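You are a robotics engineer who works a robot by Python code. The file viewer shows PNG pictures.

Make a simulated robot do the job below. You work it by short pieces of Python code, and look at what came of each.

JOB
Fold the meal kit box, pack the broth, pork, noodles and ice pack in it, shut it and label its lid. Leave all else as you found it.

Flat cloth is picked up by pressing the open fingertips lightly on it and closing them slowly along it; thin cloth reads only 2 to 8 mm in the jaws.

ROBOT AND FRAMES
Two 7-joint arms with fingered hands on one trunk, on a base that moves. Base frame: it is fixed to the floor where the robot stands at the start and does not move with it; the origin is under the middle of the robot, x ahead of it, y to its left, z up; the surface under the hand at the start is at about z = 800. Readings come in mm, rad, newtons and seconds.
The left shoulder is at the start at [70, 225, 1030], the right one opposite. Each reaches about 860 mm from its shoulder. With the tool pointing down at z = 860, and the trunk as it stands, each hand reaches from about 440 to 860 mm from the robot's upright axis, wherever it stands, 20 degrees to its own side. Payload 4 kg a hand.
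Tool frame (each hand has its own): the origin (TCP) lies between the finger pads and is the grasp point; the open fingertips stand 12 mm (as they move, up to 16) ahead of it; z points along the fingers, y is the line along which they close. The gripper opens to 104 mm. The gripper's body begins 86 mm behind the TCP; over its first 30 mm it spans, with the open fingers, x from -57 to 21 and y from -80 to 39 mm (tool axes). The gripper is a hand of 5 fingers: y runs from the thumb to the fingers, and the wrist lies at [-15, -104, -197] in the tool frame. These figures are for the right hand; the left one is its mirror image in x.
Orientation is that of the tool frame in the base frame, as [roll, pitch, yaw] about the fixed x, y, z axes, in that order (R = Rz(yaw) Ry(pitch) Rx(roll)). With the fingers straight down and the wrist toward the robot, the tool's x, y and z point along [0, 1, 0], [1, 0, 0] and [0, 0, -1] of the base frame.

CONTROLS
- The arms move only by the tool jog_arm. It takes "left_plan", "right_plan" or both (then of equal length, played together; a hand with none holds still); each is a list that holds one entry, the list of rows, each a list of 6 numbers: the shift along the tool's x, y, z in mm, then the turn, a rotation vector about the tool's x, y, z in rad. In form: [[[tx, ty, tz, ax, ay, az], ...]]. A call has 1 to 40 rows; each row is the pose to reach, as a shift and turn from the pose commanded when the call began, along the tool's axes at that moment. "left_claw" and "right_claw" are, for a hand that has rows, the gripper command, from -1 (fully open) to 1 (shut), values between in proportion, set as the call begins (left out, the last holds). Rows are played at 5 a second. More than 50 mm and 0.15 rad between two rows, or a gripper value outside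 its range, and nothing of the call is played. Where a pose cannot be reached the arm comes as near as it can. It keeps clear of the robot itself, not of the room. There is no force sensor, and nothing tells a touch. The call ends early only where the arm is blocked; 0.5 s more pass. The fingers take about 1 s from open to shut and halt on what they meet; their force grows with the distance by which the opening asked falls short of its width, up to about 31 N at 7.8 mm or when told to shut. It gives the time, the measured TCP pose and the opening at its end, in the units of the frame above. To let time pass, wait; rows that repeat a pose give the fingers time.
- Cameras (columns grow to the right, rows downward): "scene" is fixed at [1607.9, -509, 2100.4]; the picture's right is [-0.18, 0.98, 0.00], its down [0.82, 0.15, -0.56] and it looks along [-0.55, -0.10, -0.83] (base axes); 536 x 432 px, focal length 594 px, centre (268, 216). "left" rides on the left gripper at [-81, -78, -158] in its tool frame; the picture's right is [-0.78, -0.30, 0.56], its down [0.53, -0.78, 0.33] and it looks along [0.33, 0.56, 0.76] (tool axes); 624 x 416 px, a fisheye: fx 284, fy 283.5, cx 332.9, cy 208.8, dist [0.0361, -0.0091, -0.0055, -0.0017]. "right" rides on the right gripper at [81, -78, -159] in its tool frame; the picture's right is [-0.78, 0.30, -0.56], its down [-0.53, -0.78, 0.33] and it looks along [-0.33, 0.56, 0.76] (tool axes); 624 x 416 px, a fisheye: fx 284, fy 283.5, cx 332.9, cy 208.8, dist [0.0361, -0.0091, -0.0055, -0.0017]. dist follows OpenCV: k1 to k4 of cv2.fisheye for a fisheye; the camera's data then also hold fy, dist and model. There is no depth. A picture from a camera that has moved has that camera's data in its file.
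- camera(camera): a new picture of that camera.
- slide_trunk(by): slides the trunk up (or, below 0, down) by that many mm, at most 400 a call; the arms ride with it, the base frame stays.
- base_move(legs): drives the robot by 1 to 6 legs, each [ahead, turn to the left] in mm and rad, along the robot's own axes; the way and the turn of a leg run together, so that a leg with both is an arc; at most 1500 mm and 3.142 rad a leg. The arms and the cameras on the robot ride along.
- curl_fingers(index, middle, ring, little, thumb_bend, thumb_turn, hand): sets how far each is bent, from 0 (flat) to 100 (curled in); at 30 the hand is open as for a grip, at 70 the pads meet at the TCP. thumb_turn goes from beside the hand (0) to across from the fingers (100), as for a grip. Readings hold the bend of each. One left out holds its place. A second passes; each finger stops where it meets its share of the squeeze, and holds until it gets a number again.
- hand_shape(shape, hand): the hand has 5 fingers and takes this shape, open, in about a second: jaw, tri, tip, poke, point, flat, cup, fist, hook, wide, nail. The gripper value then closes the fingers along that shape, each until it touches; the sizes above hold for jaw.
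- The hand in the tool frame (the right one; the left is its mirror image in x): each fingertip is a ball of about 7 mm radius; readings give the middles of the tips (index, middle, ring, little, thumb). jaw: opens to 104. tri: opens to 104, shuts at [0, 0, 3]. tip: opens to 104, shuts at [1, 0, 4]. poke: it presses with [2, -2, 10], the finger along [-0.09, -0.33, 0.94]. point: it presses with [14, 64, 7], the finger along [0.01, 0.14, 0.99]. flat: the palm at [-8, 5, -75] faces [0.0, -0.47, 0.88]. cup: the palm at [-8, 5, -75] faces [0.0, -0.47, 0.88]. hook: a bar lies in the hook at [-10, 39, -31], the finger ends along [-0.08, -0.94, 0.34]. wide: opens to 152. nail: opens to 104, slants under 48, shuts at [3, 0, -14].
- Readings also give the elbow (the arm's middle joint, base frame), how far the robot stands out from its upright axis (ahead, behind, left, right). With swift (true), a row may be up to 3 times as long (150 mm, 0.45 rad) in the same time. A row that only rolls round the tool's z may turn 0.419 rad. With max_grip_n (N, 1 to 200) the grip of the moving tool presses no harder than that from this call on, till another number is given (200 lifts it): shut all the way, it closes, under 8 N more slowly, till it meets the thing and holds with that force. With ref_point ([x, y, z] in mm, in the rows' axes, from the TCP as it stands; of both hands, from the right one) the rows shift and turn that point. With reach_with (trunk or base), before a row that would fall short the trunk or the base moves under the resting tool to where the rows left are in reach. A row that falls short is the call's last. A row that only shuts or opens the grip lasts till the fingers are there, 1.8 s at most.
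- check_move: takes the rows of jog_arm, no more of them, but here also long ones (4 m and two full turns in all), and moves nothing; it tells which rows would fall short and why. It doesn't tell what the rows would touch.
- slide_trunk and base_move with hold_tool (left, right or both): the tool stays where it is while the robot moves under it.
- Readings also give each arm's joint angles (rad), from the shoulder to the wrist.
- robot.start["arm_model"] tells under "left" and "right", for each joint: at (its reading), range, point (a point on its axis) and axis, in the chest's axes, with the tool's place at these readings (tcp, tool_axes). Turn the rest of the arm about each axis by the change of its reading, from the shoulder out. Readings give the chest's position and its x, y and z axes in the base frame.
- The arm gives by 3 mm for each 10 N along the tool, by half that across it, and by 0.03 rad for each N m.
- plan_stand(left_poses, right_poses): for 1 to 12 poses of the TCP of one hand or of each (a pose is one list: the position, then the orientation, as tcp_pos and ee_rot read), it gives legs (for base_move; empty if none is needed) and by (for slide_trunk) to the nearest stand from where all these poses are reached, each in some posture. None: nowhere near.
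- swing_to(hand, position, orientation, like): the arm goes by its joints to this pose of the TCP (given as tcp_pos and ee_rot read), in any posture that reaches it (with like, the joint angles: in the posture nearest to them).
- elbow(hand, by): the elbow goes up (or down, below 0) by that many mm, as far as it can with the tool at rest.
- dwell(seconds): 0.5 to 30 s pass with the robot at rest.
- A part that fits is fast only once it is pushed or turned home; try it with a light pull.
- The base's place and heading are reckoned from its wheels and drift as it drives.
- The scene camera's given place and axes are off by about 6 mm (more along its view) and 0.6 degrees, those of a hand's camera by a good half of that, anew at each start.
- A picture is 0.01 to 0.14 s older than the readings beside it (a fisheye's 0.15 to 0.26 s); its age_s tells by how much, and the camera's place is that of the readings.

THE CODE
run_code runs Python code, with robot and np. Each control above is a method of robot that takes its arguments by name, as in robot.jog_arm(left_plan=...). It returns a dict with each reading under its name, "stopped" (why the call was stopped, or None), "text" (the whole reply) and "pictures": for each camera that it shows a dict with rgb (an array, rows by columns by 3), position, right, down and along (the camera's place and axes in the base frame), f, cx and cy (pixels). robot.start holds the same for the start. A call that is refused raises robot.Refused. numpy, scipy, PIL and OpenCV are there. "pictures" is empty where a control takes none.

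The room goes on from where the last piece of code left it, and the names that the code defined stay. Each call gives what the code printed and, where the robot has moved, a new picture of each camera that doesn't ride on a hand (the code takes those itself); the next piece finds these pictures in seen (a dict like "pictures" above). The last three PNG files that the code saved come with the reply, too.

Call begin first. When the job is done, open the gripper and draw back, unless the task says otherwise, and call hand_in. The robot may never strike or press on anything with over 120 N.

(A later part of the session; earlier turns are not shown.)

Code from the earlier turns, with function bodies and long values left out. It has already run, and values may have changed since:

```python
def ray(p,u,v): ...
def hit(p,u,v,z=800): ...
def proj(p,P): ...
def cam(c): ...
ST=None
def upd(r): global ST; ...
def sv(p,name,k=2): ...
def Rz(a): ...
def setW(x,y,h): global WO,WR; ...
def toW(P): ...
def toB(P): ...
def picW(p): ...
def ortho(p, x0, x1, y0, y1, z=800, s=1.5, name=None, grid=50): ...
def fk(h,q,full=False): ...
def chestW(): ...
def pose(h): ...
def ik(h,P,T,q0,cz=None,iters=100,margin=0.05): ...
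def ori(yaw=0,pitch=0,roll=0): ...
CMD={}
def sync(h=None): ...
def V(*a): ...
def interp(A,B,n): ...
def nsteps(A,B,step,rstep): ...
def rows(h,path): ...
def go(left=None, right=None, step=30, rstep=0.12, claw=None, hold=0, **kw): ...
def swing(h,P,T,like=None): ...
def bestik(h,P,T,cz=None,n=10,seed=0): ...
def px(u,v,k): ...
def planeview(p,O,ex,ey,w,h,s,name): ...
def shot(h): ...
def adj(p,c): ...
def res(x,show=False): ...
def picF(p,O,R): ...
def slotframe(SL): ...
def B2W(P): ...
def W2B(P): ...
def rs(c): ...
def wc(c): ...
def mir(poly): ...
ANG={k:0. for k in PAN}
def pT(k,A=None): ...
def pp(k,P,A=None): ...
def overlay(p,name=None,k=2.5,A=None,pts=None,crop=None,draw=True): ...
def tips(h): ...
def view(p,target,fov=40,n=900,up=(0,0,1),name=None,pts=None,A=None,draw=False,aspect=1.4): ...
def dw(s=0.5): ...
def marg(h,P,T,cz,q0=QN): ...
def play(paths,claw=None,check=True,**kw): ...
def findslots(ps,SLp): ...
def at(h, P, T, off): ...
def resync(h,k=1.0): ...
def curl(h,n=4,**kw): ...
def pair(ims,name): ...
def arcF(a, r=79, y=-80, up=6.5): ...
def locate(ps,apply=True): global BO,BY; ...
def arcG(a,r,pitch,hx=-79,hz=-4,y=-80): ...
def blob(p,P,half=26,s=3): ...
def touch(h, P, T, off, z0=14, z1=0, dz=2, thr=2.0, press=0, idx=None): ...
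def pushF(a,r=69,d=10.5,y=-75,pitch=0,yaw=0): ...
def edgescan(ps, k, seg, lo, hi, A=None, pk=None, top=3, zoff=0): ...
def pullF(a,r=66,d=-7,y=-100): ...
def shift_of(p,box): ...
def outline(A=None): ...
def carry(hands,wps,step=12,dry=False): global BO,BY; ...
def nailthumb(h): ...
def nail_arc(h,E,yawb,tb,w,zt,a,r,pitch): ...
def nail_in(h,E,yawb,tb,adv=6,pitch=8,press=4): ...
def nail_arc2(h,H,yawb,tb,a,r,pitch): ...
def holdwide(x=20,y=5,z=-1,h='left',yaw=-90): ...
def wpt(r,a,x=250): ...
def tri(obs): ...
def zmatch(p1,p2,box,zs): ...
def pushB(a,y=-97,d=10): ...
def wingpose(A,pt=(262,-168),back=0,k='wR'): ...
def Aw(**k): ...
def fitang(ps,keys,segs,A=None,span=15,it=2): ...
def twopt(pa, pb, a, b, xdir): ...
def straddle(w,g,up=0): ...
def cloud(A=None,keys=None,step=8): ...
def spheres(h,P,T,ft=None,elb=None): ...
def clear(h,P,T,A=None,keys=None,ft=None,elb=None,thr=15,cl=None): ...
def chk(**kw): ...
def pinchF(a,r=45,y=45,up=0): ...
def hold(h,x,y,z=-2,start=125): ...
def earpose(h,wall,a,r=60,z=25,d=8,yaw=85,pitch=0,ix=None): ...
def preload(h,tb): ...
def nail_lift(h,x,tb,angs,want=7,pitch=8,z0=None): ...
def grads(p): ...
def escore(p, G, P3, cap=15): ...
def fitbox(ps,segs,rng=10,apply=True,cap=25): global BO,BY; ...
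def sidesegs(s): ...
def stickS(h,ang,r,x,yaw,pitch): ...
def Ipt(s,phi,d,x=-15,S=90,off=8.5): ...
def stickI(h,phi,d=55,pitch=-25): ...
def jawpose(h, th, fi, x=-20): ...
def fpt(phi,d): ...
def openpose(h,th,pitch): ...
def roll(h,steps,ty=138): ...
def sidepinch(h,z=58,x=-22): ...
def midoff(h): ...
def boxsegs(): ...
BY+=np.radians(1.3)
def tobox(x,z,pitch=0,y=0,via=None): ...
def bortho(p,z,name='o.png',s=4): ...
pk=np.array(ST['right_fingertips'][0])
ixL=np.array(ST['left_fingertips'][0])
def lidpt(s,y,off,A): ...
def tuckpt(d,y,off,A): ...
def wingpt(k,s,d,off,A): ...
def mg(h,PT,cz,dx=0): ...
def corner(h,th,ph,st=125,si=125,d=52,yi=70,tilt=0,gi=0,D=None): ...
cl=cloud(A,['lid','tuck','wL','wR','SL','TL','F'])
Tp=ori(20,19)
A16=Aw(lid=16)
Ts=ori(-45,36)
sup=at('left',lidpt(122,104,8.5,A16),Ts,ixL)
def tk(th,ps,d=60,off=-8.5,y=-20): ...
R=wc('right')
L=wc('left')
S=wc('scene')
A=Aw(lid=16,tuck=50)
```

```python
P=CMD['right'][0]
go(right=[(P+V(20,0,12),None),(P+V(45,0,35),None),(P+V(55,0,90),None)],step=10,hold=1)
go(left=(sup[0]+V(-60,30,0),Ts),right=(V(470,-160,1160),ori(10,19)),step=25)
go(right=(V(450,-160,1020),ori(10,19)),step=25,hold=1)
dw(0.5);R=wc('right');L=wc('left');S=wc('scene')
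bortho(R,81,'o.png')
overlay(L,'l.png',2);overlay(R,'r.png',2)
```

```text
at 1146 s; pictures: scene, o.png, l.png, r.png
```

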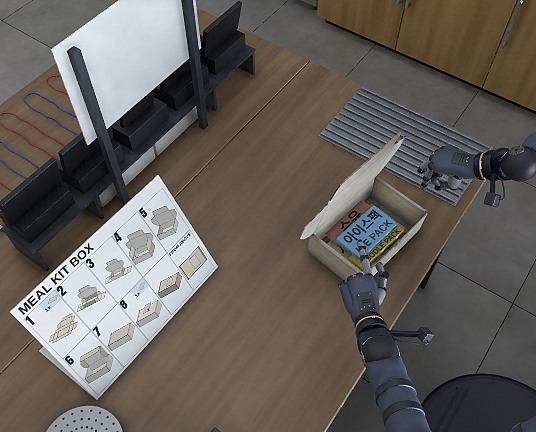

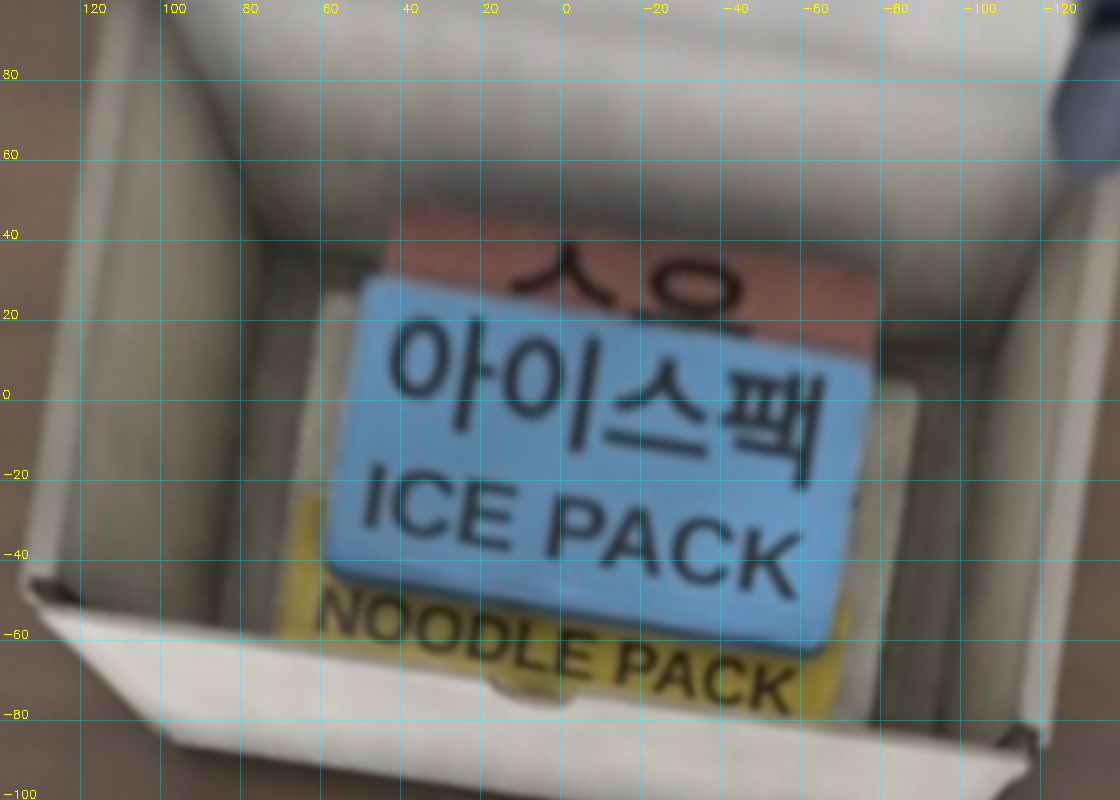

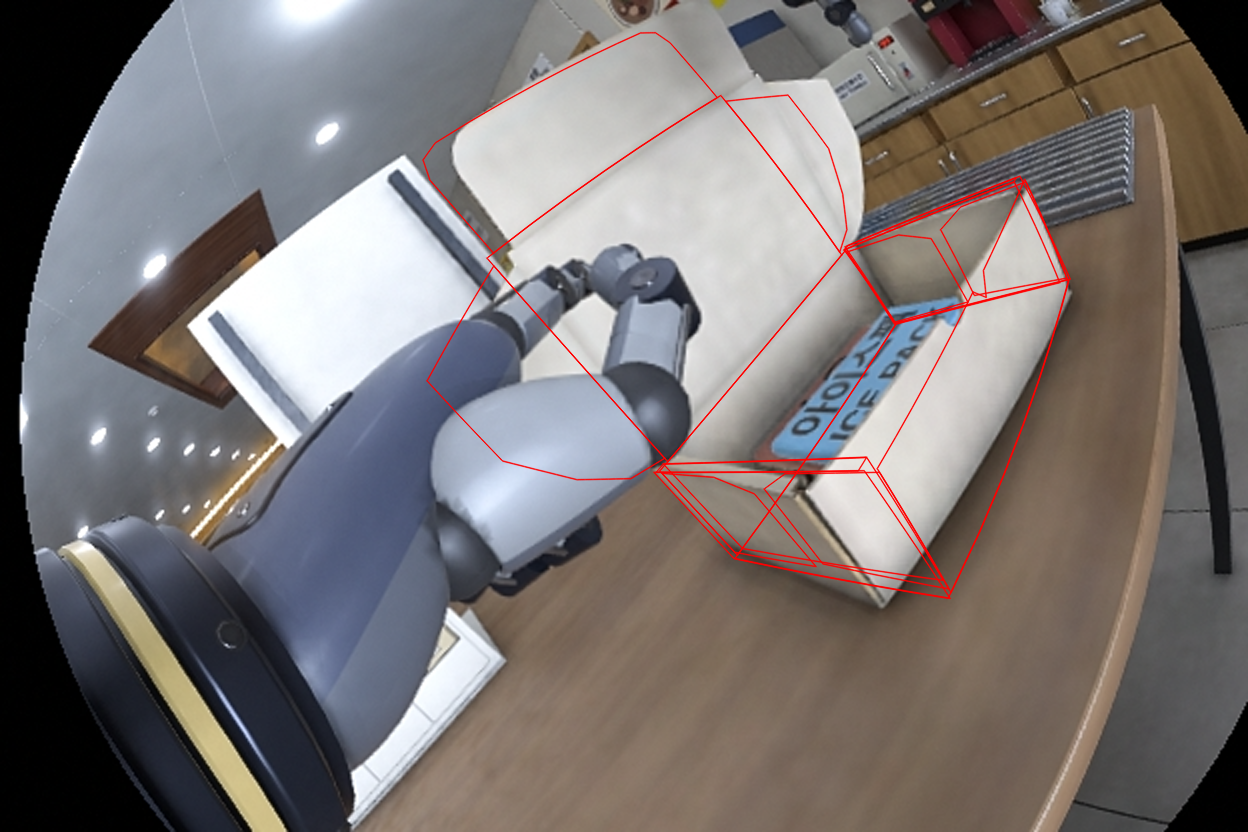

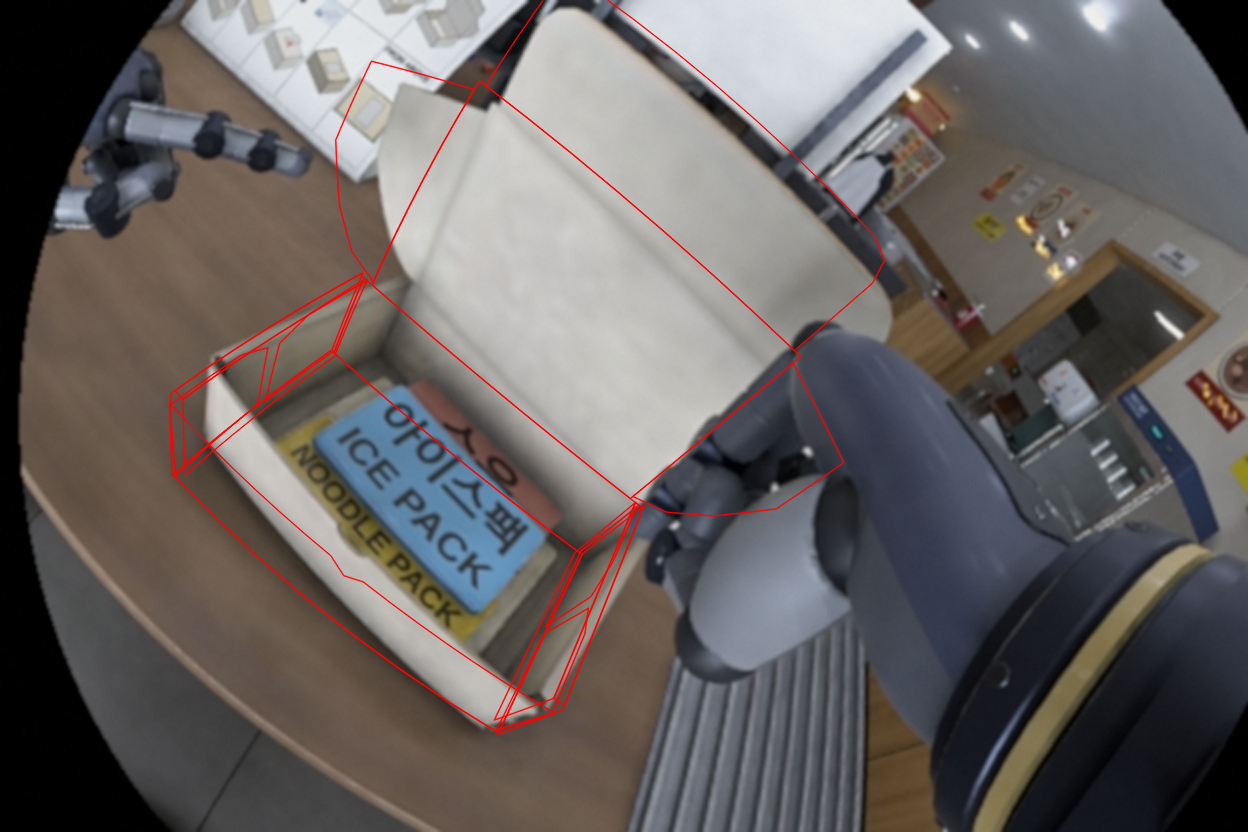

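```python
BO=B2W([17.5,-3.5,0]); BY+=np.radians(-8.3)
tsegs=lambda:[s for s in boxsegs() if s[0] not in('wL','wR')]
for ps in ([R],[L]): fitbox(ps,tsegs(),rng=4,apply=False)
fitbox([R,L],tsegs(),rng=4); by=np.degrees(BY)
edgescan([R,L,S],'wL',[(198,167),(236,190),(295,190),(319,118)],-15,30,pk='lid')
edgescan([L,S],'wR',[(198,-167),(236,-190),(295,-190),(319,-118)],-15,30,pk='lid')
overlay(L,'l.png',2);overlay(R,'r.png',2);overlay(S,'s.png',4,crop=(260,80,530,330))
```

```text
fit [-2.5 -2.5 -0.3] score 13.3
fit [-5.5  4.  -0.1] score 12.5
fit [-3.5 -3.  -0.3] score 11.2
box [529.  -87.4 804.8] -7.6
wL [(12.5, 10.8), (-6.0, 2.6), (21.5, 2.6)]
wL [(13.5, 2.9), (15.5, 2.9), (-13.5, 2.8)]
wL [(10.0, 14.6), (17.0, 9.5), (26.5, 7.1)]
wR [(7.0, 12.7), (25.5, 3.2), (17.5, 2.7)]
wR [(9.0, 11.9), (8.0, 11.8), (5.0, 10.7)]
at 1146 s; pictures: l.png, r.png, s.png
```

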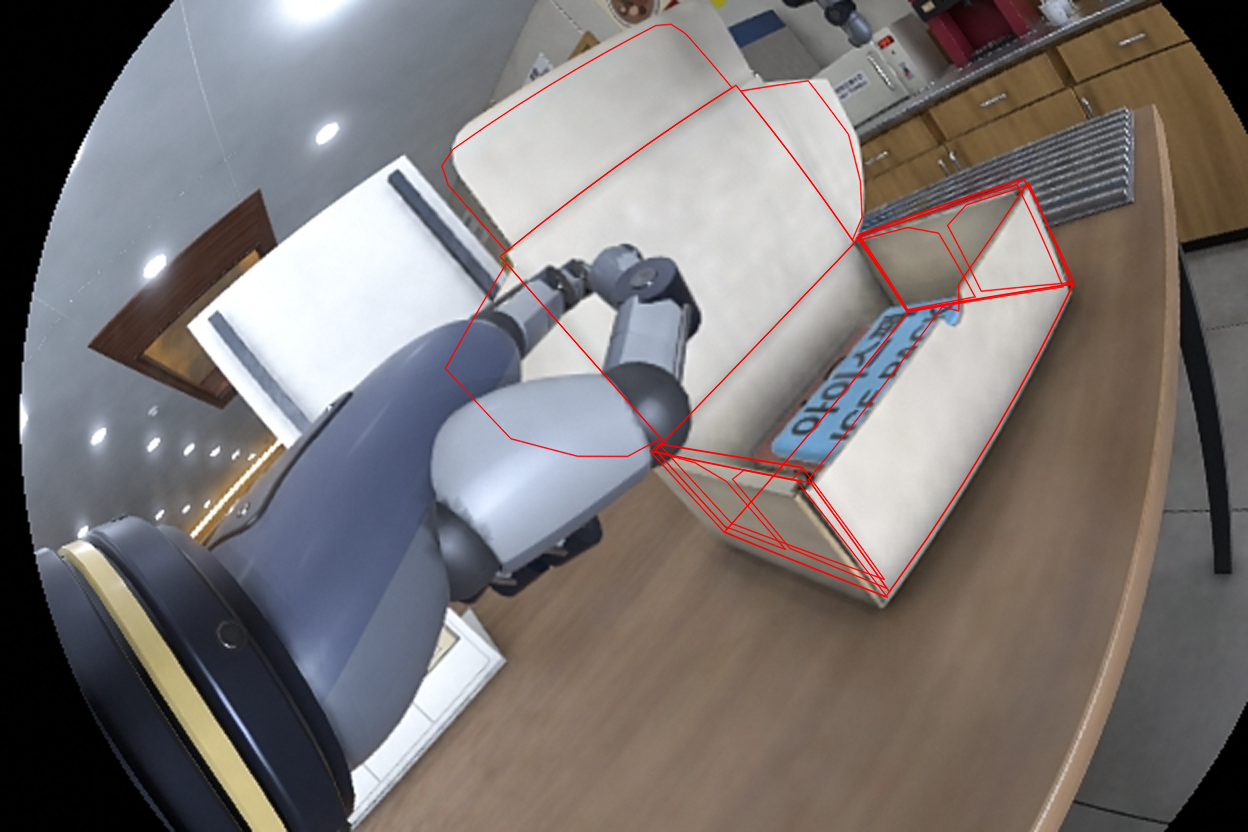

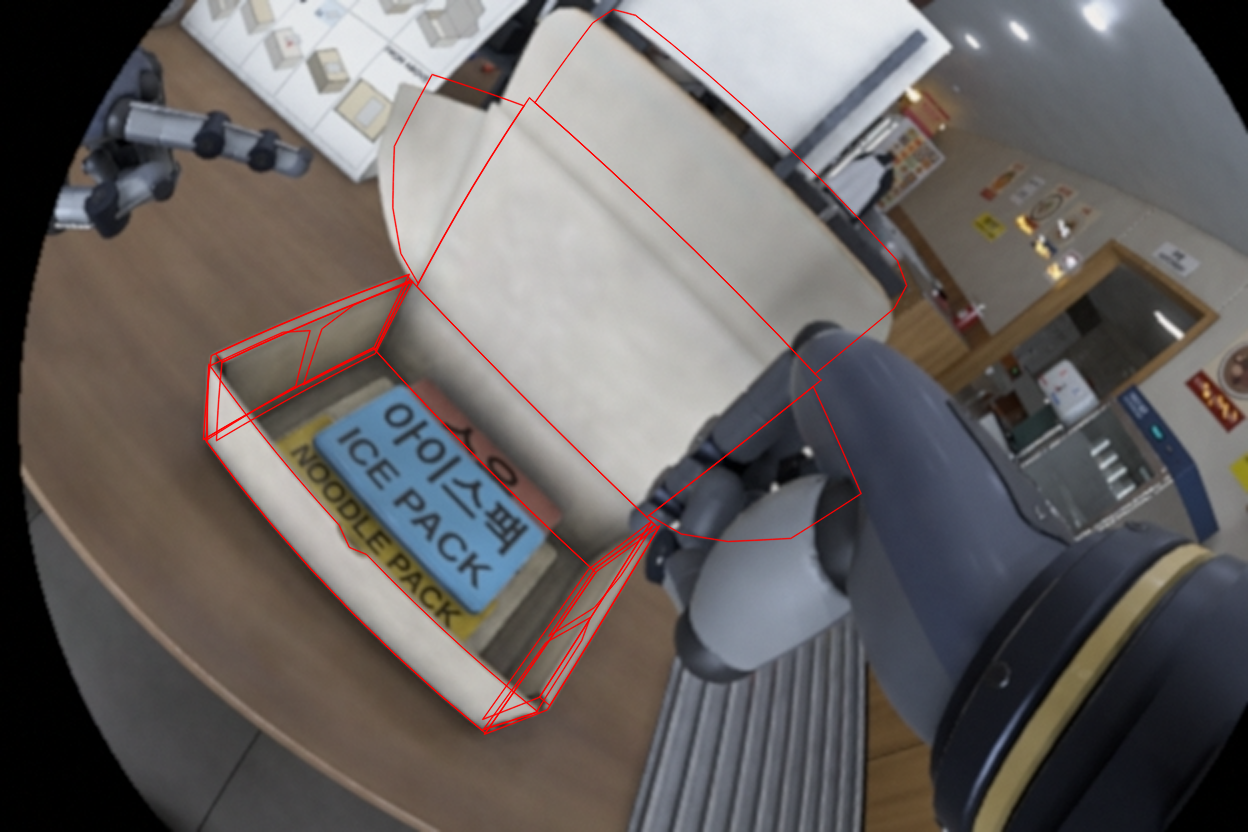

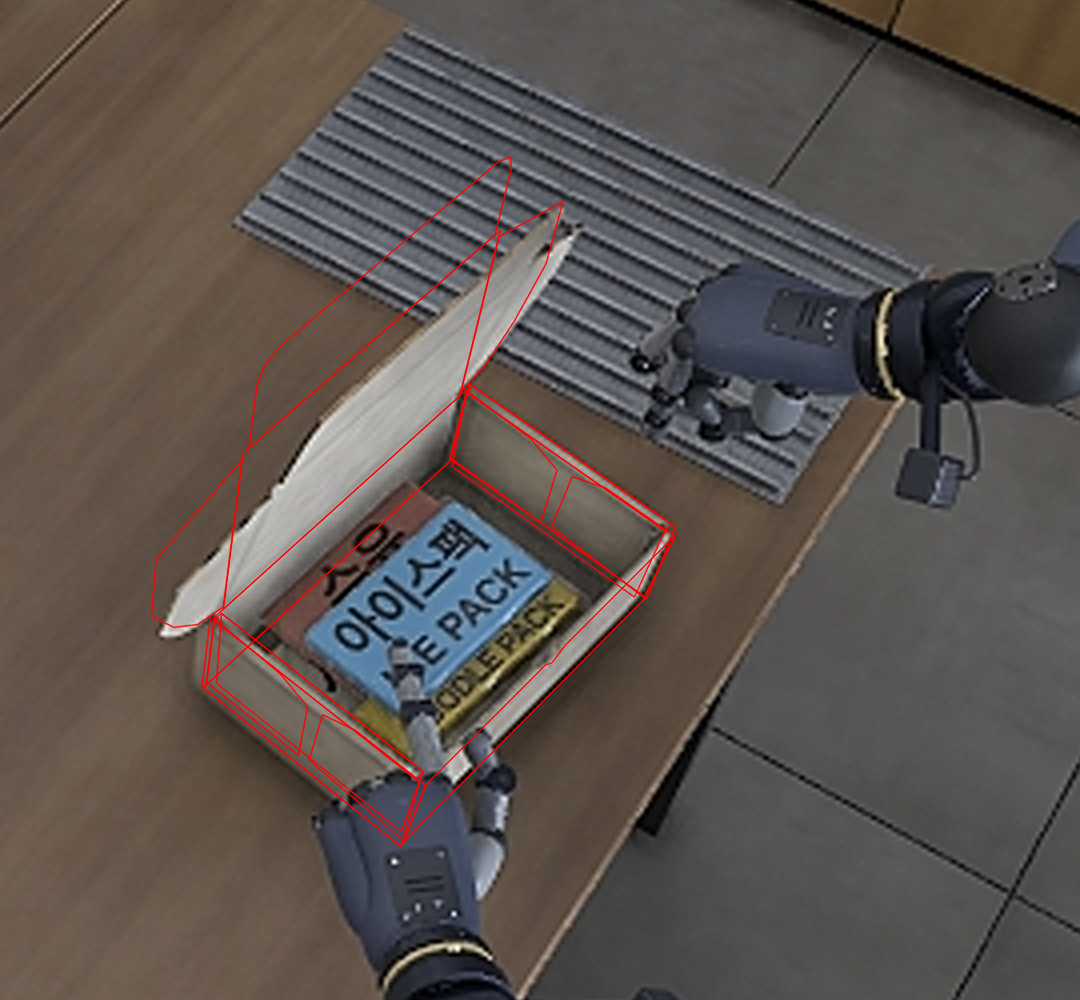

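```python
BO=B2W([0,2.5,0])
OUT={'wL':[(174,143),(198,167),(236,190),(295,190),(319,118)],'wR':[(174,-143),(198,-167),(236,-190),(295,-190),(319,-118)],'tuck':[(325,-113),(383,-113),(396,-108),(401,-95),(401,0),(401,95),(396,108),(383,113),(325,113)]}
def lidscore(ps,Gs,A,keys=('wL','wR','tuck'),cap=15):
    Pb=np.array([pp(k,np.linspace(OUT[k][i],OUT[k][i+1],20),A) for k in keys for i in range(len(OUT[k])-1) if np.linalg.norm(np.subtract(OUT[k][i],OUT[k][i+1]))>20])
    return sum(escore(p,G,Pb,cap) for p,G in zip(ps,Gs))/len(ps)
def fitang(ps,rng,keys=('wL','wR','tuck'),A=None,st=1.5):
    import itertools
    Gs=[grads(p) for p in ps]; A=dict(A or ANG); ks=list(rng); res=[]
    for v in itertools.product(*[np.arange(rng[k][0],rng[k][1]+.01,st) for k in ks]):
        A.update(zip(ks,v)); res.append((lidscore(ps,Gs,A,keys),v))
    res.sort(key=lambda r:-r[0]); print(ks,[(round(float(s),1),np.round(v,1).tolist()) for s,v in res[:4]]); return dict(zip(ks,map(float,res[0][1])))
for ps in ([R],[L],[S],[R,L,S]): f=fitang(ps,{'lid':(3,16),'tuck':(-3,20)},st=1)
ANG.update(f)
overlay(L,'l.png',2);overlay(R,'r.png',2);overlay(S,'s.png',4,crop=(260,80,530,330))
```

```text
['lid', 'tuck'] [(7.2, [10.0, 11.0]), (7.2, [10.0, 10.0]), (7.1, [10.0, 12.0]), (7.1, [9.0, 14.0])]
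['lid', 'tuck'] [(7.7, [8.0, 20.0]), (7.6, [8.0, 19.0]), (7.5, [7.0, 20.0]), (7.5, [9.0, -3.0])]
['lid', 'tuck'] [(12.2, [9.0, 7.0]), (12.2, [9.0, 8.0]), (12.1, [10.0, 4.0]), (12.1, [9.0, 9.0])]
['lid', 'tuck'] [(8.3, [9.0, 13.0]), (8.3, [9.0, 12.0]), (8.2, [9.0, 14.0]), (8.1, [9.0, 11.0])]
at 1146 s; pictures: l.png, r.png, s.png
```

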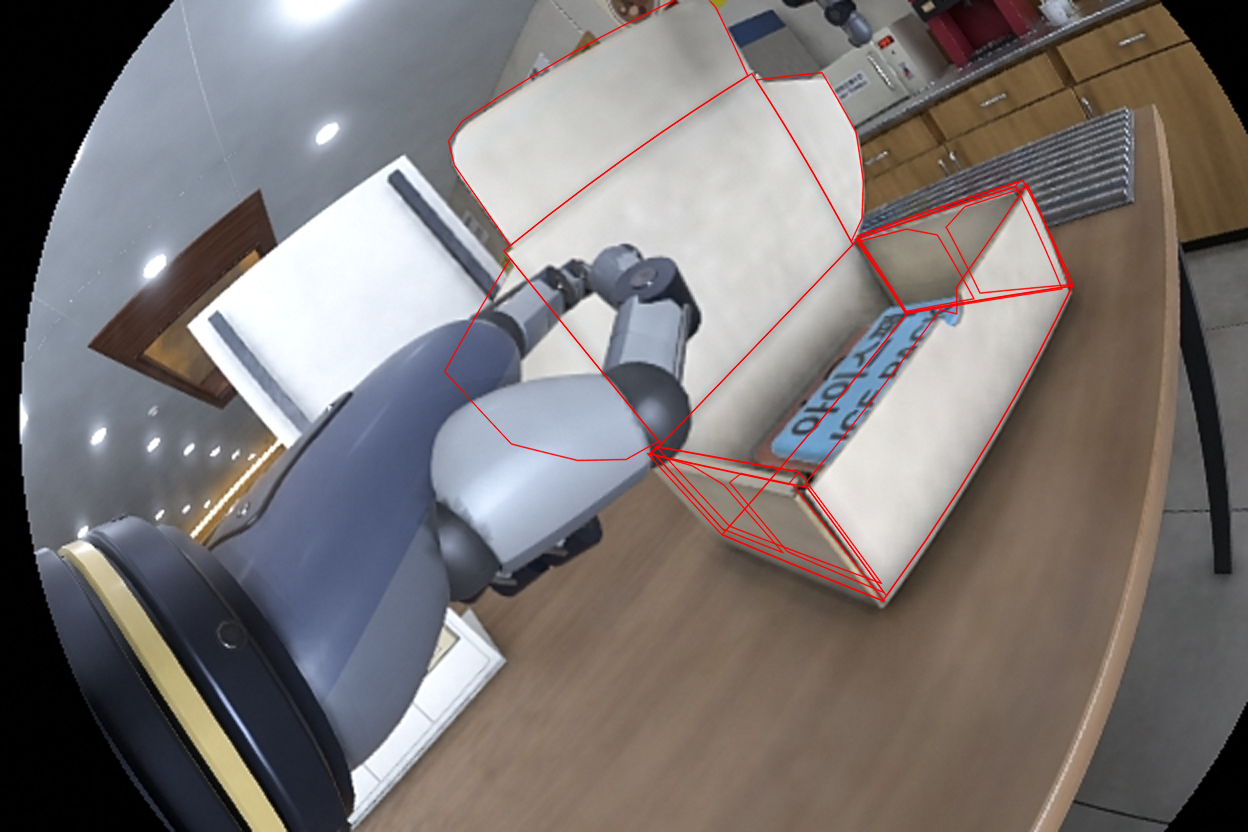

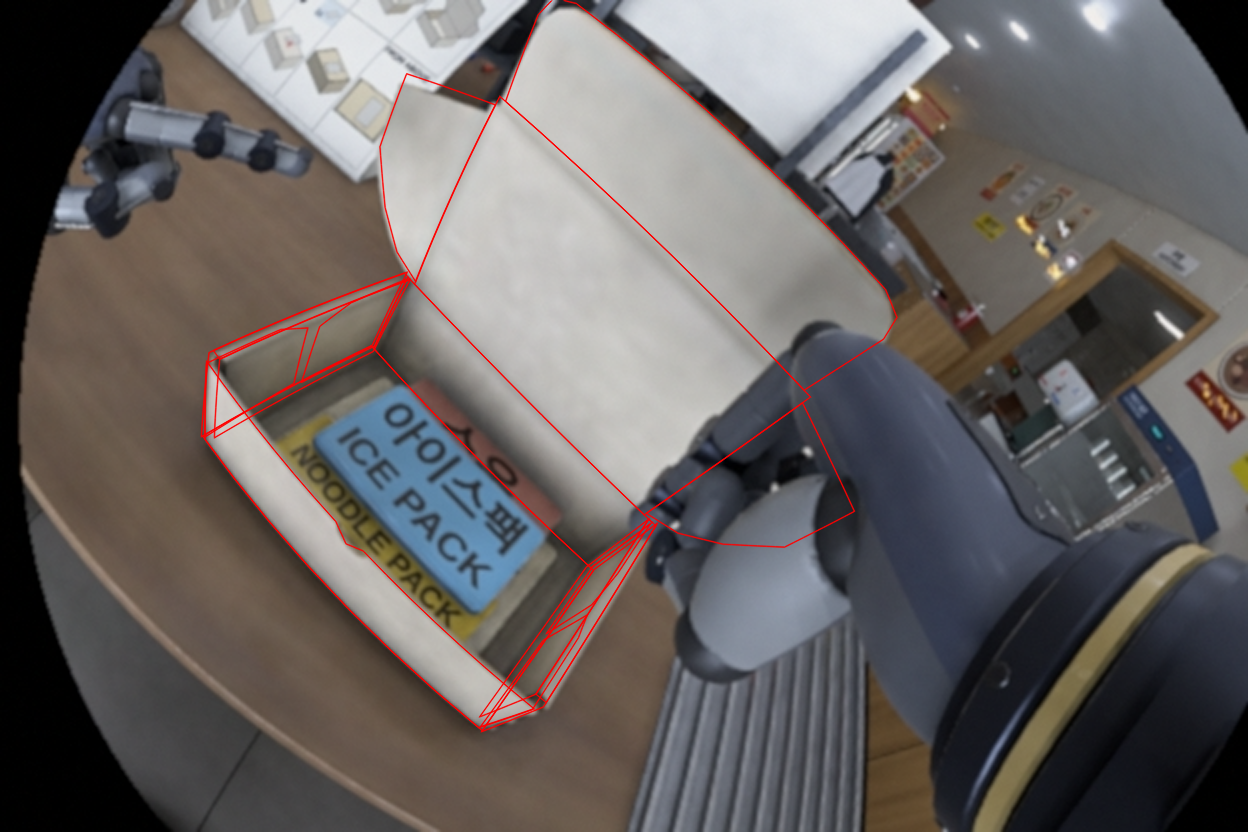

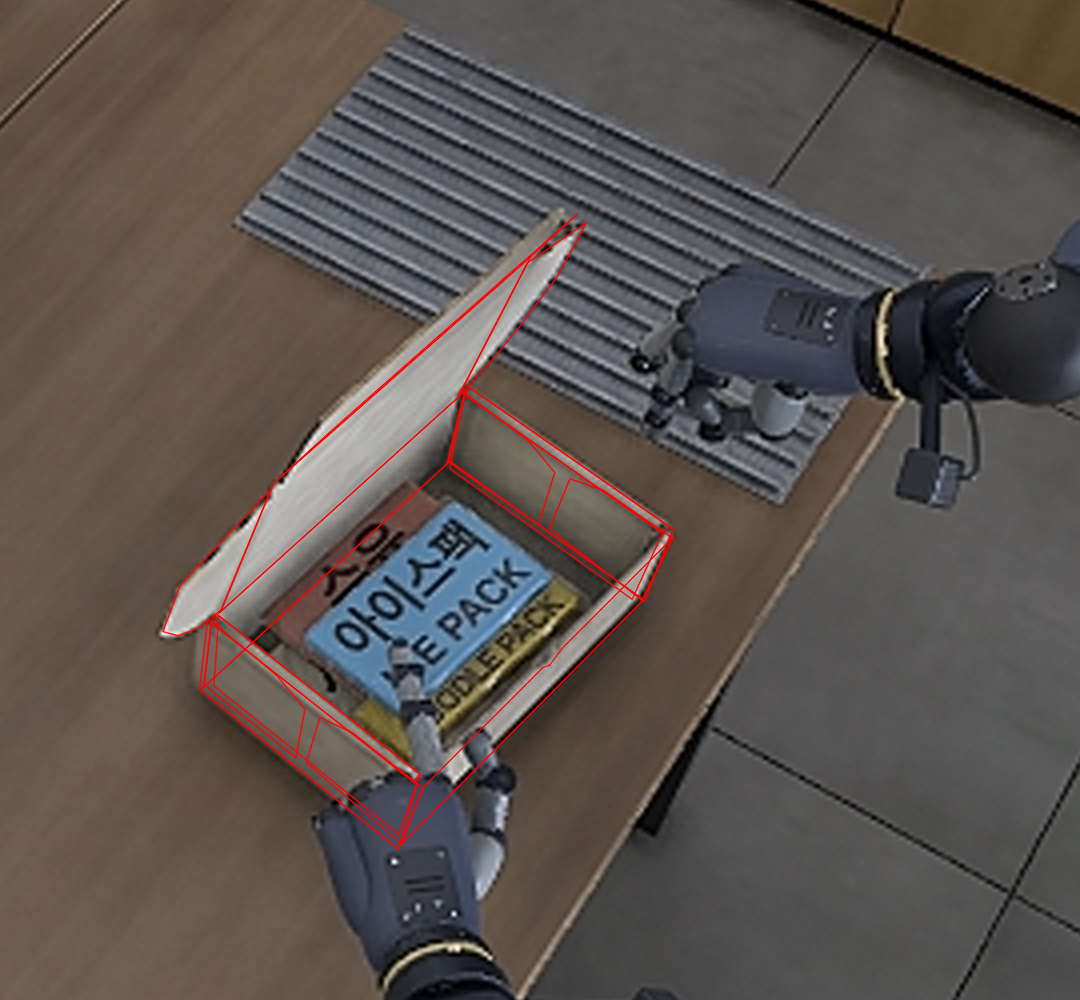

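```python
ANG['tuck']=10; by=np.degrees(BY)
A=Aw(lid=22,tuck=97); cl=cloud(A,['lid','tuck','wL','wR','SL','TL','F','TR'])
for s,y,yaw,pit in ((122,35,-35,45),(122,35,-35,55),(115,35,-35,50),(115,35,-45,50),(118,50,-45,50),(112,35,-25,45),(110,35,-35,40)):
    PT=at('left',lidpt(s,y,8.5,A),ori(yaw+by,pit),ixL)
    print(s,y,yaw,pit,clear('left',*PT,cl=cl,thr=25,elb=marg('left',*PT,1350)[2][3]),mg('left',PT,1350),(PT[0]+PT[1]@V(15,-104,-197)).round())
Tp=ori(20,19)
for th,ps in ((9,10),(22,25),(22,60),(22,97)):
    A=Aw(lid=th,tuck=ps); PT=at('right',tuckpt(60,45,-8.5,A),Tp,pk)
    print(th,ps,clear('right',*PT,A=A,keys=['lid','tuck','wR'],thr=20),mg('right',PT,1350))
```

```text
122 35 -35 45 {('f0', 'lid'): -1, ('f0', 'tuck'): 12, ('f1', 'tuck'): 19, ('f2', 'tuck'): 22, ('f4', 'tuck'): 11, ('palm', 'tuck'): -5} 0.68 [387. 144. 976.]
122 35 -35 55 {('f0', 'lid'): -1, ('f0', 'tuck'): 22, ('f4', 'tuck'): 21, ('palm', 'tuck'): 11} 0.43 [393. 139. 931.]
115 35 -35 50 {('f0', 'lid'): -1, ('f0', 'tuck'): 24, ('f4', 'tuck'): 23, ('palm', 'tuck'): 10} 0.52 [392. 142. 947.]
115 35 -45 50 {('f0', 'lid'): -1, ('f4', 'tuck'): 24, ('palm', 'tuck'): 14, ('palm', 'wL'): 24} 0.66 [429. 169. 947.]
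118 50 -45 50 {('f0', 'lid'): -1, ('f0', 'tuck'): 24, ('f4', 'tuck'): 21, ('palm', 'tuck'): 15, ('palm', 'wL'): 24} 0.7 [429. 184. 949.]
112 35 -25 45 {('f0', 'lid'): -1, ('f0', 'tuck'): 19, ('f1', 'tuck'): 24, ('f4', 'tuck'): 20, ('palm', 'tuck'): 4} 0.72 [359. 110. 967.]
110 35 -35 40 {('f0', 'lid'): -1, ('f0', 'tuck'): 19, ('f1', 'tuck'): 24, ('f4', 'tuck'): 18, ('palm', 'tuck'): -2} 0.78 [391. 144. 988.]
9 10 {('f0', 'tuck'): 0, ('f4', 'tuck'): 20} 0.81
22 25 {('f0', 'tuck'): 0} 0.6
22 60 {('f0', 'tuck'): 1} 0.57
22 97 {('f0', 'tuck'): 2} 0.64
at 1146 s; pictures: none, as the robot has not moved
```

```python
A22=Aw(lid=22); Ts=ori(-45+by,50)
sup=at('left',lidpt(118,50,8.5,A22),Ts,ixL)
def tk(th,ps,off=-8.5,y=60): return at('right',tuckpt(68-ps*0.11,y,off,Aw(lid=th,tuck=ps)),Tp,pk)
go(right=[at('right',B2W([-40,-40,355]),Tp,pk),at('right',B2W([70,60,355]),Tp,pk),tk(9,10,off=-25)],step=25,hold=1)
go(left=[(sup[0]+V(-30,25,0),Ts),sup],step=20,hold=1)
resync('left',0.8);resync('right',0.8)
print(toW(ST['left_elbow']))
go(left=sup,right=[tk(9,10),tk(15,16),tk(22,24),tk(22,35),tk(22,45),tk(22,55)],step=8,hold=2)
dw(0.5);R=wc('right');L=wc('left');S=wc('scene'); A=Aw(lid=22,tuck=55)
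overlay(R,'r.png',2,A=A);overlay(L,'l.png',2,A=A);overlay(S,'s.png',4,A=A,crop=(260,80,530,330))
print(W2B(tips('left'))[0],ST['left_bend'],W2B(tips('right'))[0],ST['right_bend'])
```

```text
right err [ 2.3 -1.3 -1.7] 0.003
[ 230.9  328.  1140.2]
[ 29.4  47.8 185.3] [0.0, 100.0, 100.0, 100.0, 100.0, 26.0] [-38.2  60.9 256.1] [71.0, 93.0, 95.0, 96.0, 100.0, 100.0]
at 1157 s; pictures: scene, r.png, l.png, s.png
```

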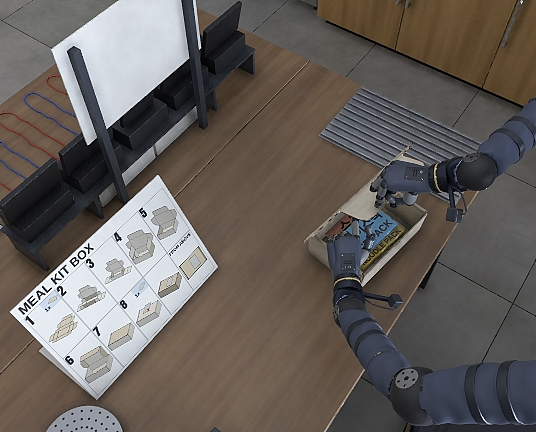

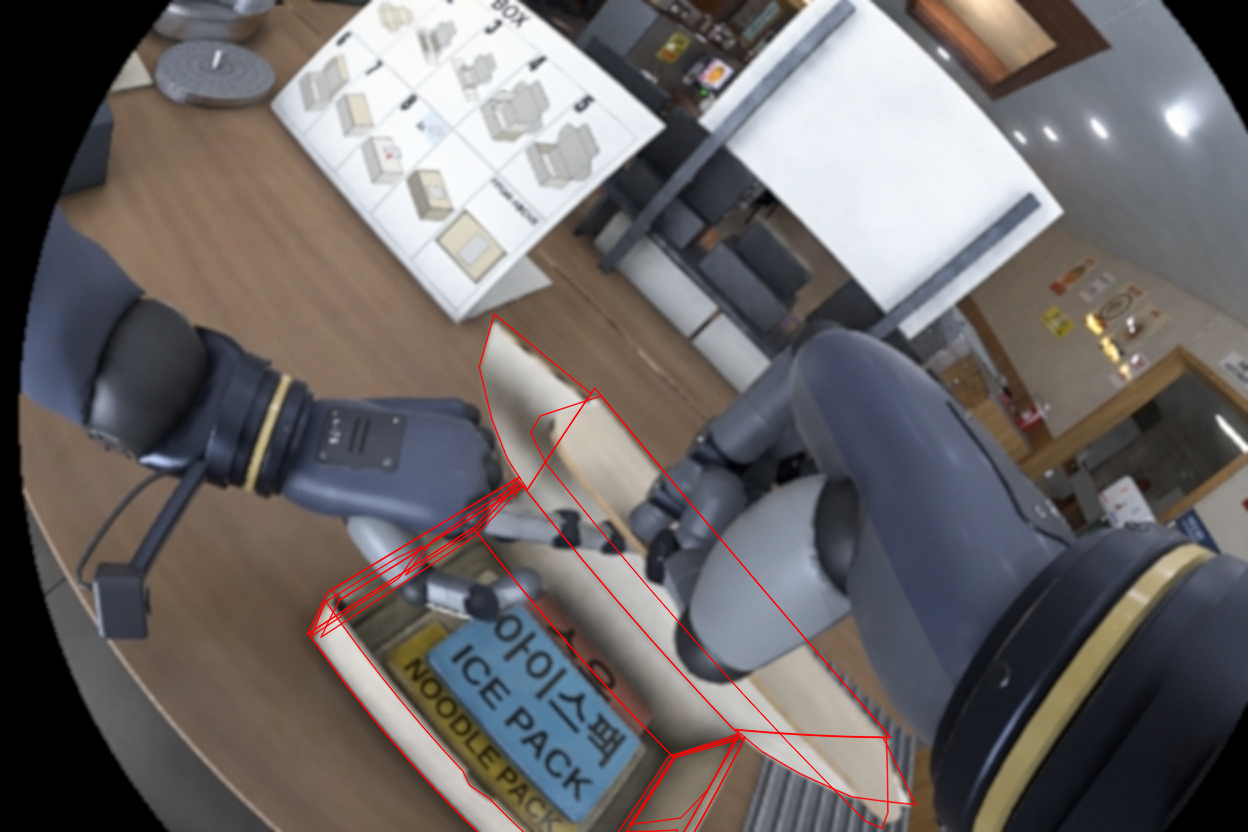

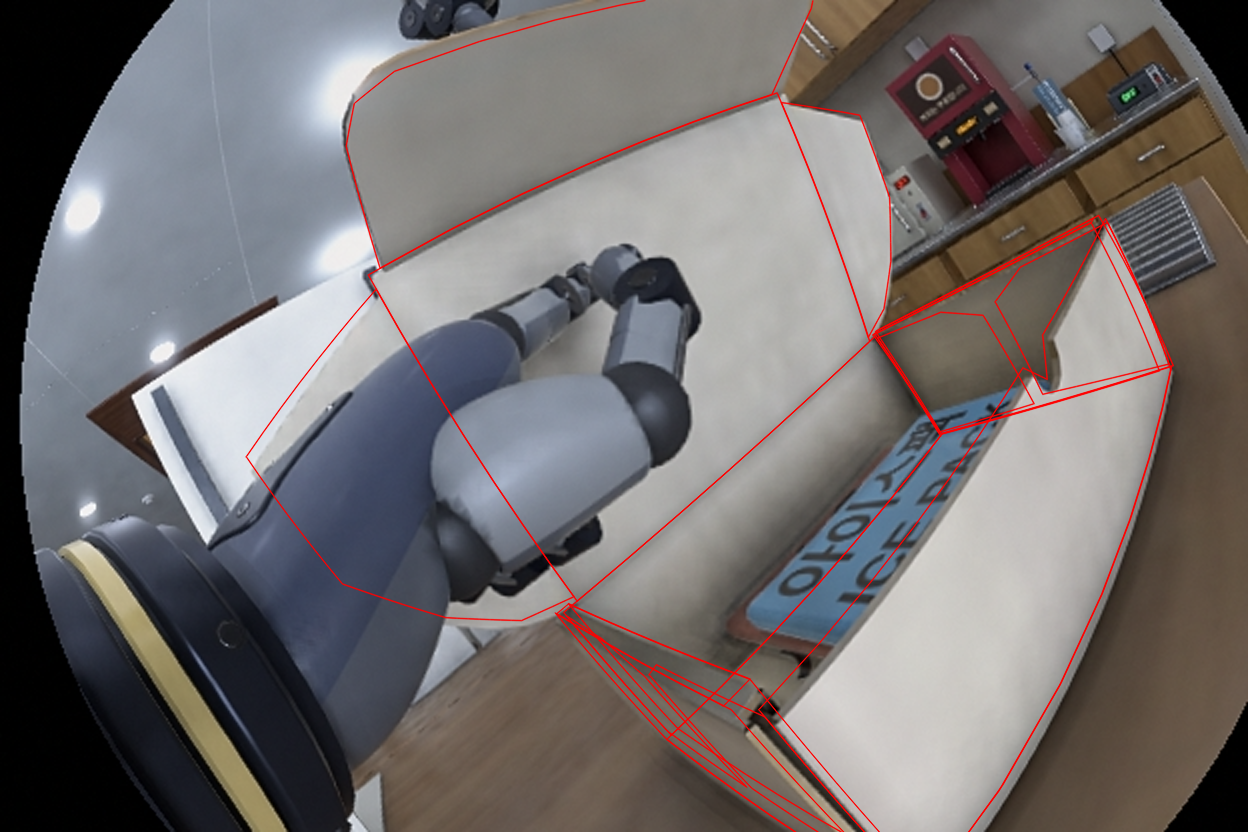

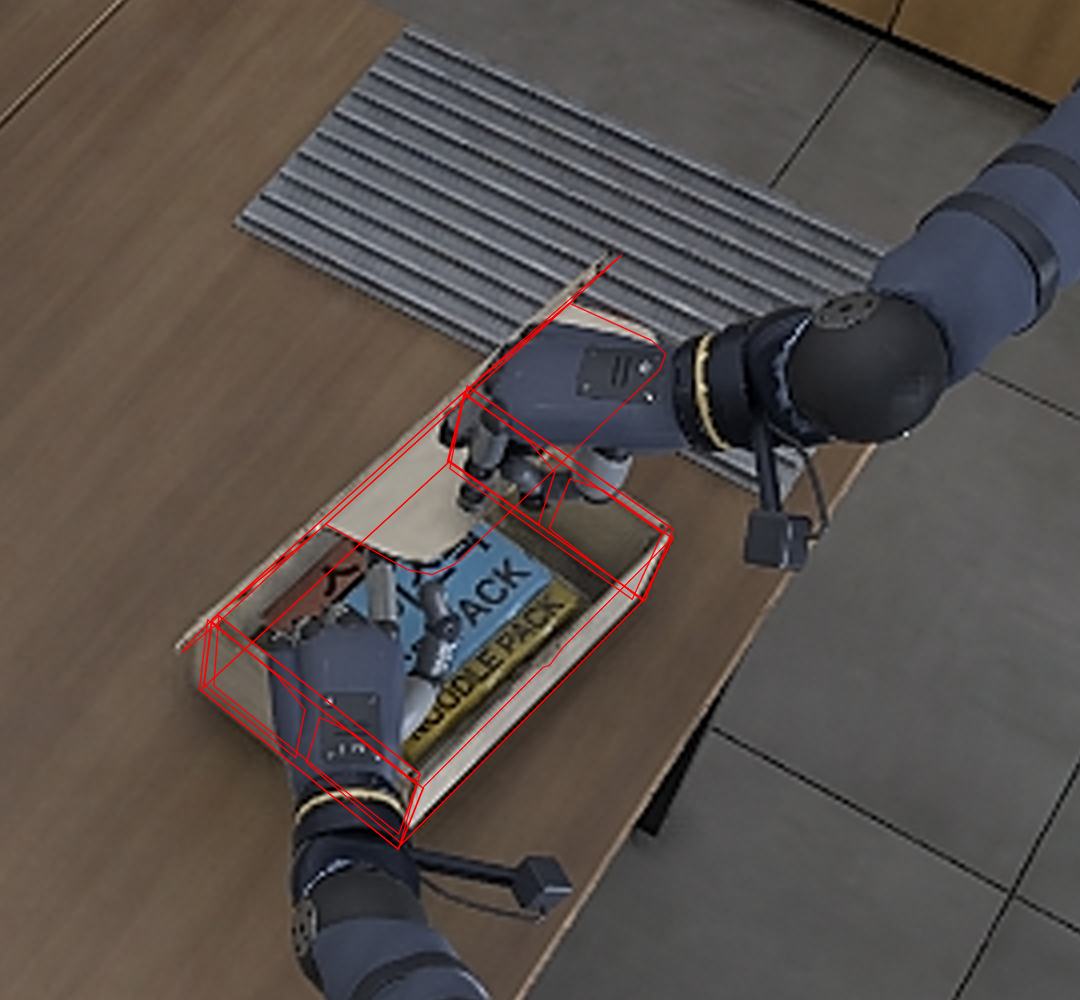

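```python
def tk2(th,ps,off=-8.5,y=60): return at('right',tuckpt(68-ps*0.16,y,off,Aw(lid=th,tuck=ps)),Tp,pk)
go(left=sup,right=[tk2(21,p) for p in (65,75,85,96)],step=8,hold=2)
dw(0.5);R=wc('right');L=wc('left');S=wc('scene'); A=Aw(lid=21,tuck=96)
f=fitang([L,S],{'lid':(16,26),'tuck':(80,105)},A=A,st=1); A.update(f)
overlay(L,'l.png',2,A=A);overlay(S,'s.png',4,A=A,crop=(260,80,530,330))
print(W2B(tips('right'))[0],W2B(tk2(21,96)[0]+Tp@pk))
```

```text
['lid', 'tuck'] [(7.7, [18.0, 94.0]), (7.5, [18.0, 92.0]), (7.5, [17.0, 94.0]), (7.4, [19.0, 93.0])]
[-27.5  61.9 217.3] [-26.8  60.  215.9]
at 1161 s; pictures: scene, l.png, s.png
```

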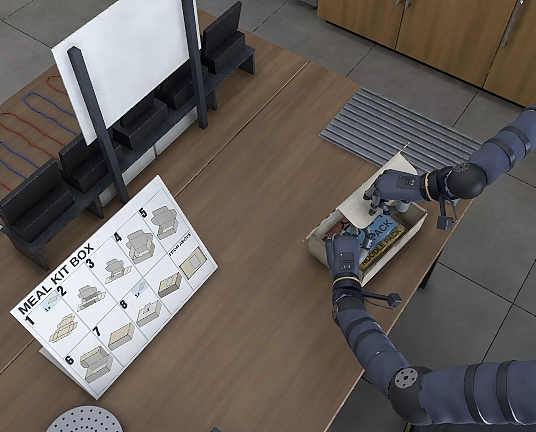

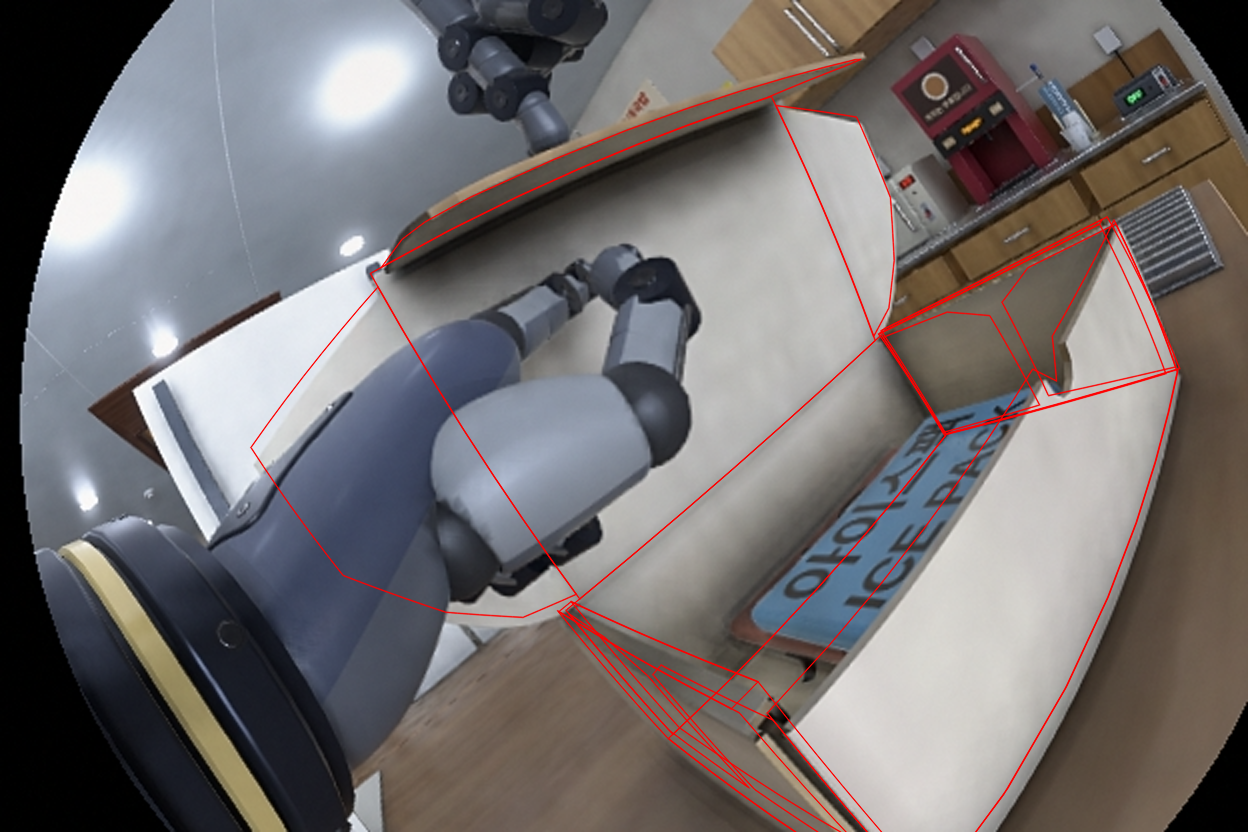

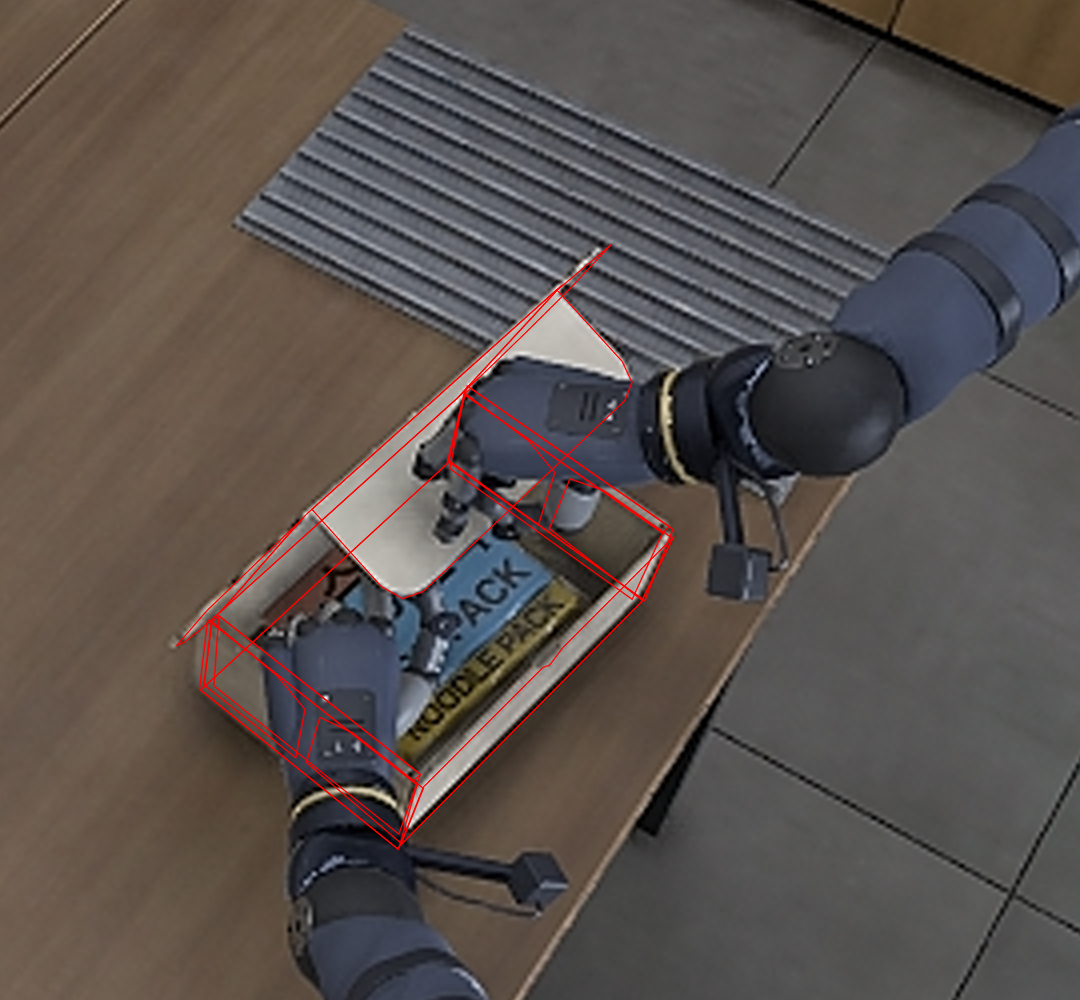

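```python
go(right=[tk2(19,80),tk2(15,62),tk2(10,50,off=-15),tk2(10,40,off=-40)],step=10)
go(left=[(sup[0]+V(-40,25,-15),Ts),(sup[0]+V(-90,90,-15),ori(-50,35))],step=20)
go(right=(V(450,-200,1130),ori(10,19)),step=25)
go(right=(V(440,-200,1020),ori(10,19)),step=25,hold=1)
dw(0.5);R=wc('right');L=wc('left');S=wc('scene')
fitbox([R,L],tsegs(),rng=4,apply=False)
for ps in ([R],[L],[S],[R,L,S]): f=fitang(ps,{'lid':(3,18),'tuck':(50,80)},st=1.5)
ANG.update(f)
overlay(L,'l.png',2);overlay(R,'r.png',2);overlay(S,'s.png',4,crop=(260,80,530,330))
```

```text
fit [ 0.  -2.   0.3] score 10.6
['lid', 'tuck'] [(8.4, [13.5, 54.5]), (8.1, [12.0, 57.5]), (8.0, [12.0, 63.5]), (7.9, [12.0, 62.0])]
['lid', 'tuck'] [(6.5, [10.5, 63.5]), (6.1, [10.5, 65.0]), (6.1, [12.0, 65.0]), (6.0, [9.0, 66.5])]
['lid', 'tuck'] [(10.9, [10.5, 63.5]), (10.9, [10.5, 62.0]), (10.7, [10.5, 65.0]), (10.7, [10.5, 60.5])]
['lid', 'tuck'] [(7.8, [10.5, 65.0]), (7.6, [10.5, 62.0]), (7.6, [10.5, 63.5]), (7.5, [12.0, 57.5])]
at 1170 s; pictures: scene, l.png, r.png, s.png
```

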